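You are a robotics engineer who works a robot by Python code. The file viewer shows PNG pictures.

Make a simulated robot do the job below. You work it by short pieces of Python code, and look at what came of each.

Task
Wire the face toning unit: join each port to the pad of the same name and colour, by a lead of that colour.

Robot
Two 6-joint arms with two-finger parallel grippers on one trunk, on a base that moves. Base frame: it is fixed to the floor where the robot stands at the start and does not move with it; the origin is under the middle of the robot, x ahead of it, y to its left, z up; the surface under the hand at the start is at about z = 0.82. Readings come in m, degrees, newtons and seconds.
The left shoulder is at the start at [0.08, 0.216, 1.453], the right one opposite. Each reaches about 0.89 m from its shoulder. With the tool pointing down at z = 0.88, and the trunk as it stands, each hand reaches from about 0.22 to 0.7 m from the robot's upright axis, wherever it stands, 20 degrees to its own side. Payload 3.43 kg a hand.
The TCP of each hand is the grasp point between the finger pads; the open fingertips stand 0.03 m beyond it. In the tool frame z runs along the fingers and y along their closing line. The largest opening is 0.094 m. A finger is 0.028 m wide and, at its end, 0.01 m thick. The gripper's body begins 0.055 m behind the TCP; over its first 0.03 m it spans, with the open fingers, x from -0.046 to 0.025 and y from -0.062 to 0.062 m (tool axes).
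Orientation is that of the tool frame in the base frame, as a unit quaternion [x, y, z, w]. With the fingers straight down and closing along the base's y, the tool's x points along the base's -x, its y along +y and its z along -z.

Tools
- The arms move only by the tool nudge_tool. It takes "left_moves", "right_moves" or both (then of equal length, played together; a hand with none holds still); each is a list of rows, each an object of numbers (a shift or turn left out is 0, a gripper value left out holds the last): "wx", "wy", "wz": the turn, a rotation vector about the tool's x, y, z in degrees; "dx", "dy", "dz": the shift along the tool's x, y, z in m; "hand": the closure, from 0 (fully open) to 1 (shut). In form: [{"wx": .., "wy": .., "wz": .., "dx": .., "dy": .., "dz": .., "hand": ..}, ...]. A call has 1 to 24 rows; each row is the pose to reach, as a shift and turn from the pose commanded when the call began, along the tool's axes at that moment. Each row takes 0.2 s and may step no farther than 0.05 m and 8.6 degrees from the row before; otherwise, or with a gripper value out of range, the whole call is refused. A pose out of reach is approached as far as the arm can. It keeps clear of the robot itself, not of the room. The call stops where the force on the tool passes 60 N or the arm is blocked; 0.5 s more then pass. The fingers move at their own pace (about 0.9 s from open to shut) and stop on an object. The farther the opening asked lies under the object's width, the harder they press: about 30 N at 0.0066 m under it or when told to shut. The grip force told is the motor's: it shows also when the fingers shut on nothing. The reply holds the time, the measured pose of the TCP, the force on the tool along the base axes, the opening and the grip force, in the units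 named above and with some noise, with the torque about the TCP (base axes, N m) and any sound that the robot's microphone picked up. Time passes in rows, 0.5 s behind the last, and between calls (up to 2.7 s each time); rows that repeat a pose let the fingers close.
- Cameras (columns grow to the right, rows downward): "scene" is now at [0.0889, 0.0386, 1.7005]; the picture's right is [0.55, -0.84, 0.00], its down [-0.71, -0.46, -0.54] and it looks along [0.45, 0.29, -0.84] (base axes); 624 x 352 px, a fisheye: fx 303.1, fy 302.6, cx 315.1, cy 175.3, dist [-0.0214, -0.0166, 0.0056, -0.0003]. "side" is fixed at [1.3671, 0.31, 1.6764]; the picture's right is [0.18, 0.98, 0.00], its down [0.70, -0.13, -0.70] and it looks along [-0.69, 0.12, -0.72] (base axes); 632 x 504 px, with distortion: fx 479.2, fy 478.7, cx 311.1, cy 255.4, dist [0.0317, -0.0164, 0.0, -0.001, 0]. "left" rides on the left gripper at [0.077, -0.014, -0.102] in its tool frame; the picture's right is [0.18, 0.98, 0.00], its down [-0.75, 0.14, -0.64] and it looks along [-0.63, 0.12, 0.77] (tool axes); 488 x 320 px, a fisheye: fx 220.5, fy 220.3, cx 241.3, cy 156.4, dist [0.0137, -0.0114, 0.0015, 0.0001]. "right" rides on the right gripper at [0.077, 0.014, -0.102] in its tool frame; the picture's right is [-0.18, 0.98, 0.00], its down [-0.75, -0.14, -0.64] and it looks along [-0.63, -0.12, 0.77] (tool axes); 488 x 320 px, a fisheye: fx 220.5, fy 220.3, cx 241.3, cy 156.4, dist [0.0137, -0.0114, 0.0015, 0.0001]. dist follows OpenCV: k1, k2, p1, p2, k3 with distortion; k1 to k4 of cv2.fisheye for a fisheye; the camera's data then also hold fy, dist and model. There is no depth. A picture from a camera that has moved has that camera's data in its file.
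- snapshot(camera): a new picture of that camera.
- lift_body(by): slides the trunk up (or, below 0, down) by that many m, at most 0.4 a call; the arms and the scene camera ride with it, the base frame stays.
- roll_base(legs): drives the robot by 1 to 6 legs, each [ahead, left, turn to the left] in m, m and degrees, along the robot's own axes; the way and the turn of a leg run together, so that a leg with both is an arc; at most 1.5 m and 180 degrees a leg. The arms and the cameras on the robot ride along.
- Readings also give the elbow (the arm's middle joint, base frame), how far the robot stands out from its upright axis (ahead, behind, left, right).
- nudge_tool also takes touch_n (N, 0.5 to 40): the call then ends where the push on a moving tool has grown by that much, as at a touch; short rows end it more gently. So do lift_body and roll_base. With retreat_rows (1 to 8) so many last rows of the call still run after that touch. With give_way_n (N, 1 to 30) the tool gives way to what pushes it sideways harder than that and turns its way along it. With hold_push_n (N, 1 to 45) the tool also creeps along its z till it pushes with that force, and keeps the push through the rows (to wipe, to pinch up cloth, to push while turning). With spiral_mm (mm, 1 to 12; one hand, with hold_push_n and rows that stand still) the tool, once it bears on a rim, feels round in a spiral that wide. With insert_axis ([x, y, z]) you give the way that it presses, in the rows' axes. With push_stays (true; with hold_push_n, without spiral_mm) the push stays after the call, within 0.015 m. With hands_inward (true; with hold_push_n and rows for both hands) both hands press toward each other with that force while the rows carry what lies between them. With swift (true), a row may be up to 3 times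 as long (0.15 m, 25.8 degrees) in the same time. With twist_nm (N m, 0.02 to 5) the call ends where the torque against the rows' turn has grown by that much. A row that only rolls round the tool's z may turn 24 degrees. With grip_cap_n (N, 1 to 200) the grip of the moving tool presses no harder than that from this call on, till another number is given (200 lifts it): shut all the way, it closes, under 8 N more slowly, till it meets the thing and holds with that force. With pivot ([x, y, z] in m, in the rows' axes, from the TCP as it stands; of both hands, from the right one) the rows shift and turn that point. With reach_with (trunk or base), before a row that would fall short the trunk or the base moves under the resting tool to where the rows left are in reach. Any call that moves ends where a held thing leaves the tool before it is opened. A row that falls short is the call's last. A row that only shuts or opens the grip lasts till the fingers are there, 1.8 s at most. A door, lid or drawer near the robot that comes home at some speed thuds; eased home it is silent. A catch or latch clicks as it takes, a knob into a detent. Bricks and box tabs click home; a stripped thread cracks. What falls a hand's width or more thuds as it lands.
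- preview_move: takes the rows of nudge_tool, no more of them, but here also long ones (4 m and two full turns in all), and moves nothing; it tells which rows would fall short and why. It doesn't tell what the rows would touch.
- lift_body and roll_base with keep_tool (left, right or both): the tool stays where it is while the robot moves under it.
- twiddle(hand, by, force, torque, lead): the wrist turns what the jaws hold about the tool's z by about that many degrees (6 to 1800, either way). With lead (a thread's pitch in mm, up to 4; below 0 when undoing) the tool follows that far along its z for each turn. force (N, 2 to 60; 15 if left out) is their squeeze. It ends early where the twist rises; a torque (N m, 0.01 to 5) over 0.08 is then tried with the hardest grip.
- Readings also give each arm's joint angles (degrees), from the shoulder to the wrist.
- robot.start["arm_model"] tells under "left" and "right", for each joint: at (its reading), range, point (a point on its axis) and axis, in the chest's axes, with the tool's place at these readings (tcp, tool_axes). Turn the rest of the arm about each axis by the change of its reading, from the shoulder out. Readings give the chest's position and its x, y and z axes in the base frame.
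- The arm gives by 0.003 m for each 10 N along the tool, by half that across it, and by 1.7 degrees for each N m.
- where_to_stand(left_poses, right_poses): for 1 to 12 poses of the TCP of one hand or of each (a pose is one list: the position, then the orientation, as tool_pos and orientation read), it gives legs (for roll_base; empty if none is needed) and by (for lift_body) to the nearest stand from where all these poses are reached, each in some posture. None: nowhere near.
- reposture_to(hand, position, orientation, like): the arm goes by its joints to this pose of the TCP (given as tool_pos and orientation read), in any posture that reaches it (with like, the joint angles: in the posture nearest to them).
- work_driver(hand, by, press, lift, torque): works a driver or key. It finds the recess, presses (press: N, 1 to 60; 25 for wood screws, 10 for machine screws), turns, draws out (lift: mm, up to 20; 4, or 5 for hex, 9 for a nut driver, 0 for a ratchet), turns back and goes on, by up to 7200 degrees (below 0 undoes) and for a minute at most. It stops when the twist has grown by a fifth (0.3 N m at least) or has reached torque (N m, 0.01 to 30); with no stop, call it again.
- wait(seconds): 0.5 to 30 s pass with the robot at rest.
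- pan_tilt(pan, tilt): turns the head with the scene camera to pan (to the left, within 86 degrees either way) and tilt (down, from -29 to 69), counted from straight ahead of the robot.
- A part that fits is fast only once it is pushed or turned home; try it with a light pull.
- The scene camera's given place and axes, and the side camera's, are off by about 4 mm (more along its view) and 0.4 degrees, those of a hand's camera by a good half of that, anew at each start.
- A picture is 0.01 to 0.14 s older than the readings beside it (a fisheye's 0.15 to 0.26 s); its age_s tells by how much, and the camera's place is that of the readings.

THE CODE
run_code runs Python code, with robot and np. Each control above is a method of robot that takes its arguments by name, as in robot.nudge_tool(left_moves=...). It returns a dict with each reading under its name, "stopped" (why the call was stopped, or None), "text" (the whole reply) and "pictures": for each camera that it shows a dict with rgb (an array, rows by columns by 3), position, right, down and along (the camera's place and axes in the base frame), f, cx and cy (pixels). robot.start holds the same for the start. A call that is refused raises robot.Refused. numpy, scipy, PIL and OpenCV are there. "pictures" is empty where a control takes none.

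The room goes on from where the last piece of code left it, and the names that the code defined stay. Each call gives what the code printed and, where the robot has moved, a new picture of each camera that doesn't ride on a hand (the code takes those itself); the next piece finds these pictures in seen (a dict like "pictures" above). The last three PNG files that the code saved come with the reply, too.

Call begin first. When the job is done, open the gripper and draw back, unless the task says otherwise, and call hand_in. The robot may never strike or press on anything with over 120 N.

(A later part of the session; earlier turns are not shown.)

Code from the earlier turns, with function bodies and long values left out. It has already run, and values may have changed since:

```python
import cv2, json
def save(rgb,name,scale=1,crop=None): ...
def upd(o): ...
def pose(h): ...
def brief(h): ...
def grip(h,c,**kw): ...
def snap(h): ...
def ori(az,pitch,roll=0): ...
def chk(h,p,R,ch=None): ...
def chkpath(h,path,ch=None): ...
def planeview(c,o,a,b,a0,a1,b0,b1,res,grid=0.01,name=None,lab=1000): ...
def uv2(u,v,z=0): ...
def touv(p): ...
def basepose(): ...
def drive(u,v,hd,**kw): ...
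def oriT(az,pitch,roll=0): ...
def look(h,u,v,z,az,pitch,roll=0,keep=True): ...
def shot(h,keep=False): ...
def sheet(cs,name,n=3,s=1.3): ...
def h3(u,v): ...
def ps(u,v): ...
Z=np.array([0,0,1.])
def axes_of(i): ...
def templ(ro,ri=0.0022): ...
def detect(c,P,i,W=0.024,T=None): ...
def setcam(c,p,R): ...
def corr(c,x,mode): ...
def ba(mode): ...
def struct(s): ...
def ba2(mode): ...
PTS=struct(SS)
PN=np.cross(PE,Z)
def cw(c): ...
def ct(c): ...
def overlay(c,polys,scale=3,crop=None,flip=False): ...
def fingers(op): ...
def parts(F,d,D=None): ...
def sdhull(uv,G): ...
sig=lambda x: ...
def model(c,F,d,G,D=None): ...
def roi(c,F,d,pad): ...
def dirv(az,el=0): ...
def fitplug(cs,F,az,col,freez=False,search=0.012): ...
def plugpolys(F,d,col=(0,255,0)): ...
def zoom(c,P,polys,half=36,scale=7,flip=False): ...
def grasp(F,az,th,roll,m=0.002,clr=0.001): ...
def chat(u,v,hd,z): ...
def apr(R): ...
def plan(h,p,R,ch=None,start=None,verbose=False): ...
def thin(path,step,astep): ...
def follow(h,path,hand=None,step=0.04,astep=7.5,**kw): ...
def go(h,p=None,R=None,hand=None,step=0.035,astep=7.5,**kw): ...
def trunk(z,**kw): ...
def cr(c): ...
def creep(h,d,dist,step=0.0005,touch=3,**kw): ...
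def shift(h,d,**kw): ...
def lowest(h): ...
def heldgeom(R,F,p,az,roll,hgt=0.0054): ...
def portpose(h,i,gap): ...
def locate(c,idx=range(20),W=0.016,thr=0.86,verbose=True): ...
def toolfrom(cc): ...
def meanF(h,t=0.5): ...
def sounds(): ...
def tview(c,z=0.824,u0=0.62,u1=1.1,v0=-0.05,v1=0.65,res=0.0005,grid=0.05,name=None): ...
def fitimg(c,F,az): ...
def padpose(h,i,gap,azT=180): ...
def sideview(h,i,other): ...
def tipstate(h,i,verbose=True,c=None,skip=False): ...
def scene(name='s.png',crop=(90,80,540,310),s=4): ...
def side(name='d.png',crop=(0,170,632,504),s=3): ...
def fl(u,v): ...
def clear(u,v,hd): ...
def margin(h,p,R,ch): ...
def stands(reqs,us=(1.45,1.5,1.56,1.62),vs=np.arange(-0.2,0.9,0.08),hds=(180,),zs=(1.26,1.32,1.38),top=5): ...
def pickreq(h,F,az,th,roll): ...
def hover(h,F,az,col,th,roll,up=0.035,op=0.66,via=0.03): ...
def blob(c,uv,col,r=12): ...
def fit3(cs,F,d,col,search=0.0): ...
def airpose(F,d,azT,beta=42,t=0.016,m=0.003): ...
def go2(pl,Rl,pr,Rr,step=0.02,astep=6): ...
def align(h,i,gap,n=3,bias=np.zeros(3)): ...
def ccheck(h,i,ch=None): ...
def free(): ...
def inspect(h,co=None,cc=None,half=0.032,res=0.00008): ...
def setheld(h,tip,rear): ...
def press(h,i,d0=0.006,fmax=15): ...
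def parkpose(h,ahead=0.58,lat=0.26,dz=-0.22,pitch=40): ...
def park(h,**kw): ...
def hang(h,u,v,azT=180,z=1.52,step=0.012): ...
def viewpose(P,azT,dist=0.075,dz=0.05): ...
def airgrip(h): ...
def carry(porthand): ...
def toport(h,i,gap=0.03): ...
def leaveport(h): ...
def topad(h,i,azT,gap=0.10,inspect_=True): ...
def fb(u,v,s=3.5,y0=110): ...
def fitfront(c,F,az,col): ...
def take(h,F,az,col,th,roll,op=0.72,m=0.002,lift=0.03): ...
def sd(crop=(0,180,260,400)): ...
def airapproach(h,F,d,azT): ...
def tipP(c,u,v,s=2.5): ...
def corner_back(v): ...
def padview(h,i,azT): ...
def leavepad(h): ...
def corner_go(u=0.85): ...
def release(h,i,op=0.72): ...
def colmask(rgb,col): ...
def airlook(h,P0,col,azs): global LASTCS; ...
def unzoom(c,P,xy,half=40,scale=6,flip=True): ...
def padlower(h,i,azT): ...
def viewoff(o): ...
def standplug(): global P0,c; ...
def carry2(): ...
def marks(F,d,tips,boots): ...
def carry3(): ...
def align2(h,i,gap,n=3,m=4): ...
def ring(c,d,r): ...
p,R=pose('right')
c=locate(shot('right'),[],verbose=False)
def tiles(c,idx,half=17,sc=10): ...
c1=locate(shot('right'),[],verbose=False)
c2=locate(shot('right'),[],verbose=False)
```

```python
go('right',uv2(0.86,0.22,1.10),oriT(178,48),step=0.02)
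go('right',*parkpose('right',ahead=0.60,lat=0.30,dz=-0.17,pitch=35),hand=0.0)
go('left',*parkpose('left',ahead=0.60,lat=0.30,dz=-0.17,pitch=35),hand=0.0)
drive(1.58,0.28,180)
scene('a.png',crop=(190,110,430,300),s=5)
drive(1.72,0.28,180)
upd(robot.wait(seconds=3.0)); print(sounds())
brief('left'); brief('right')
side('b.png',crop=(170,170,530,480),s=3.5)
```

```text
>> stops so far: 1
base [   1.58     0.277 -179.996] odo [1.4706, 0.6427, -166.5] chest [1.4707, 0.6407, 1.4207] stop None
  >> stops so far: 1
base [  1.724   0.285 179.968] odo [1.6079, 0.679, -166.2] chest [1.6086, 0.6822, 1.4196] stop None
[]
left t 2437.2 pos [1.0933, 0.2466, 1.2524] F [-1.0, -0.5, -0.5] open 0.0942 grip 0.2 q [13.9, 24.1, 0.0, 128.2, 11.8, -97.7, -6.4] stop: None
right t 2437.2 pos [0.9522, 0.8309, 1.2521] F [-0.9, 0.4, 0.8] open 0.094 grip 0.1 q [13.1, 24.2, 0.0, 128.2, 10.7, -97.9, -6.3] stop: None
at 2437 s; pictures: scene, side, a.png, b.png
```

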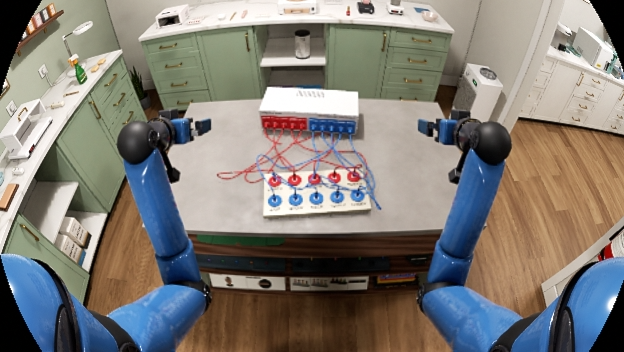

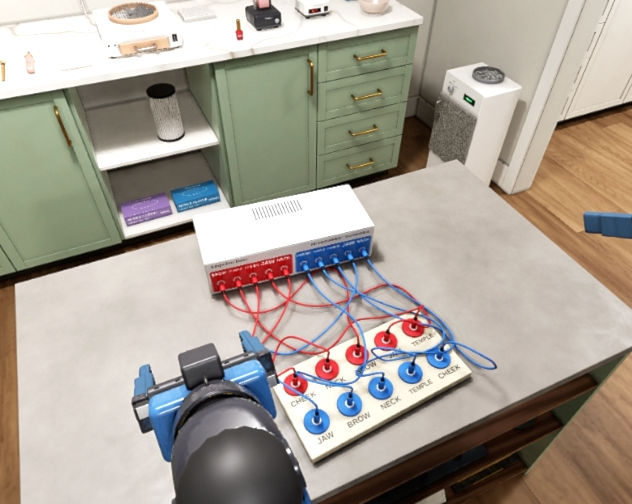

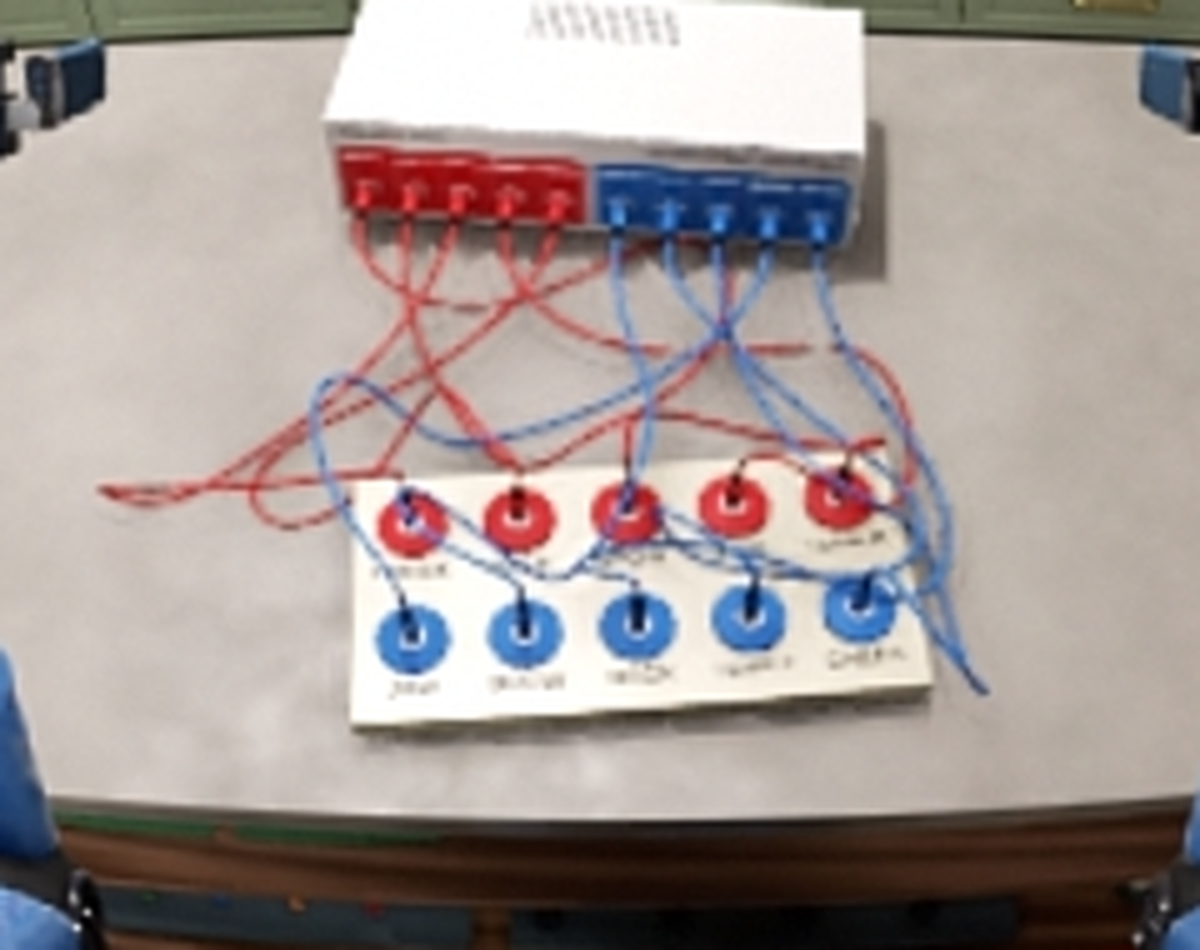

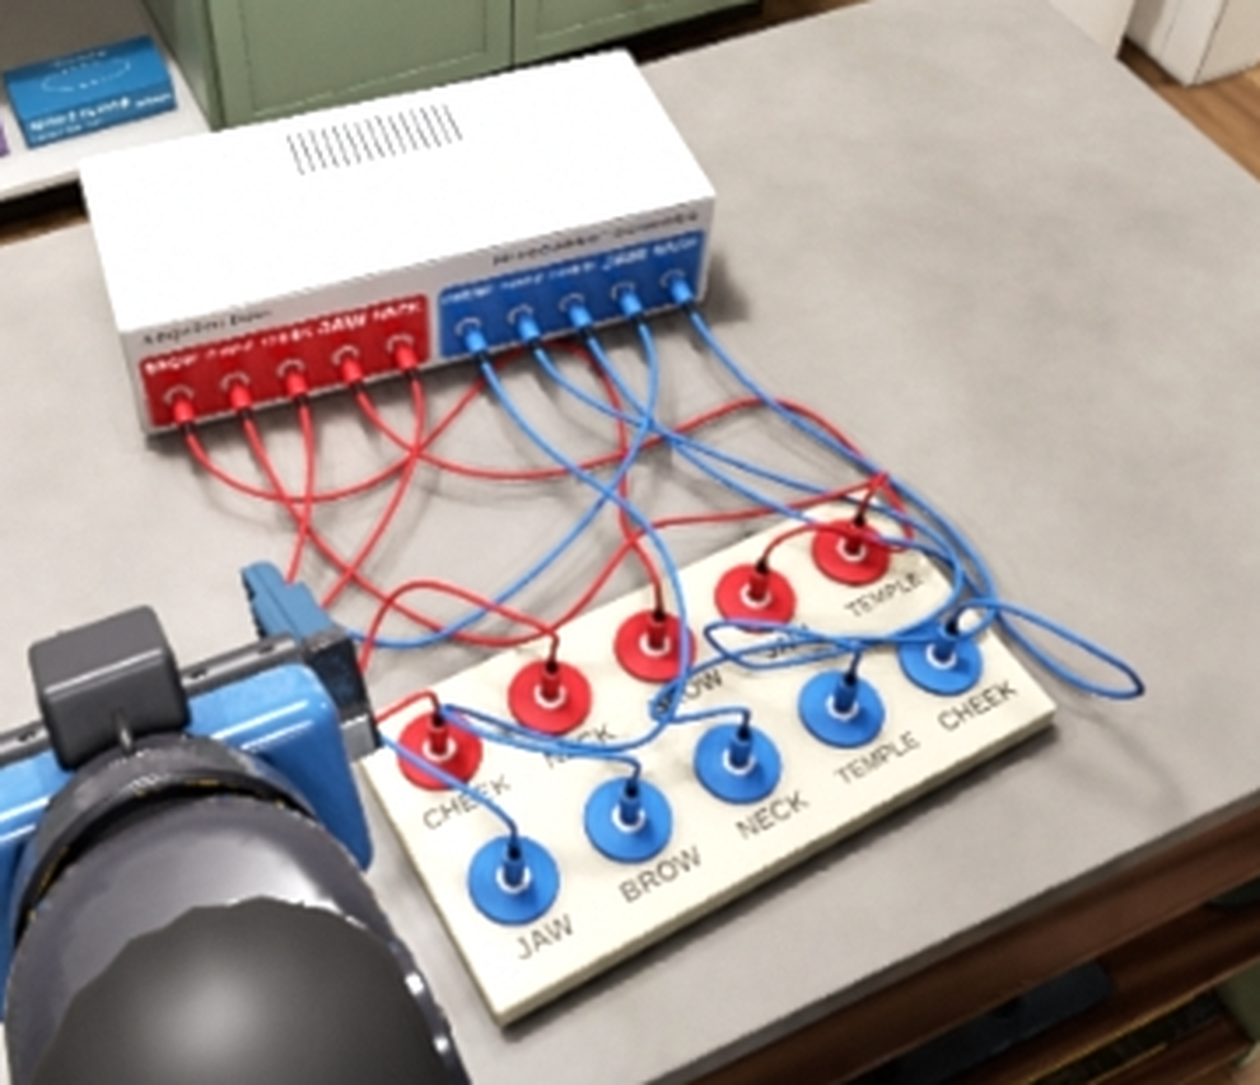

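Request:
hand_in()

```text
Handed in.
```

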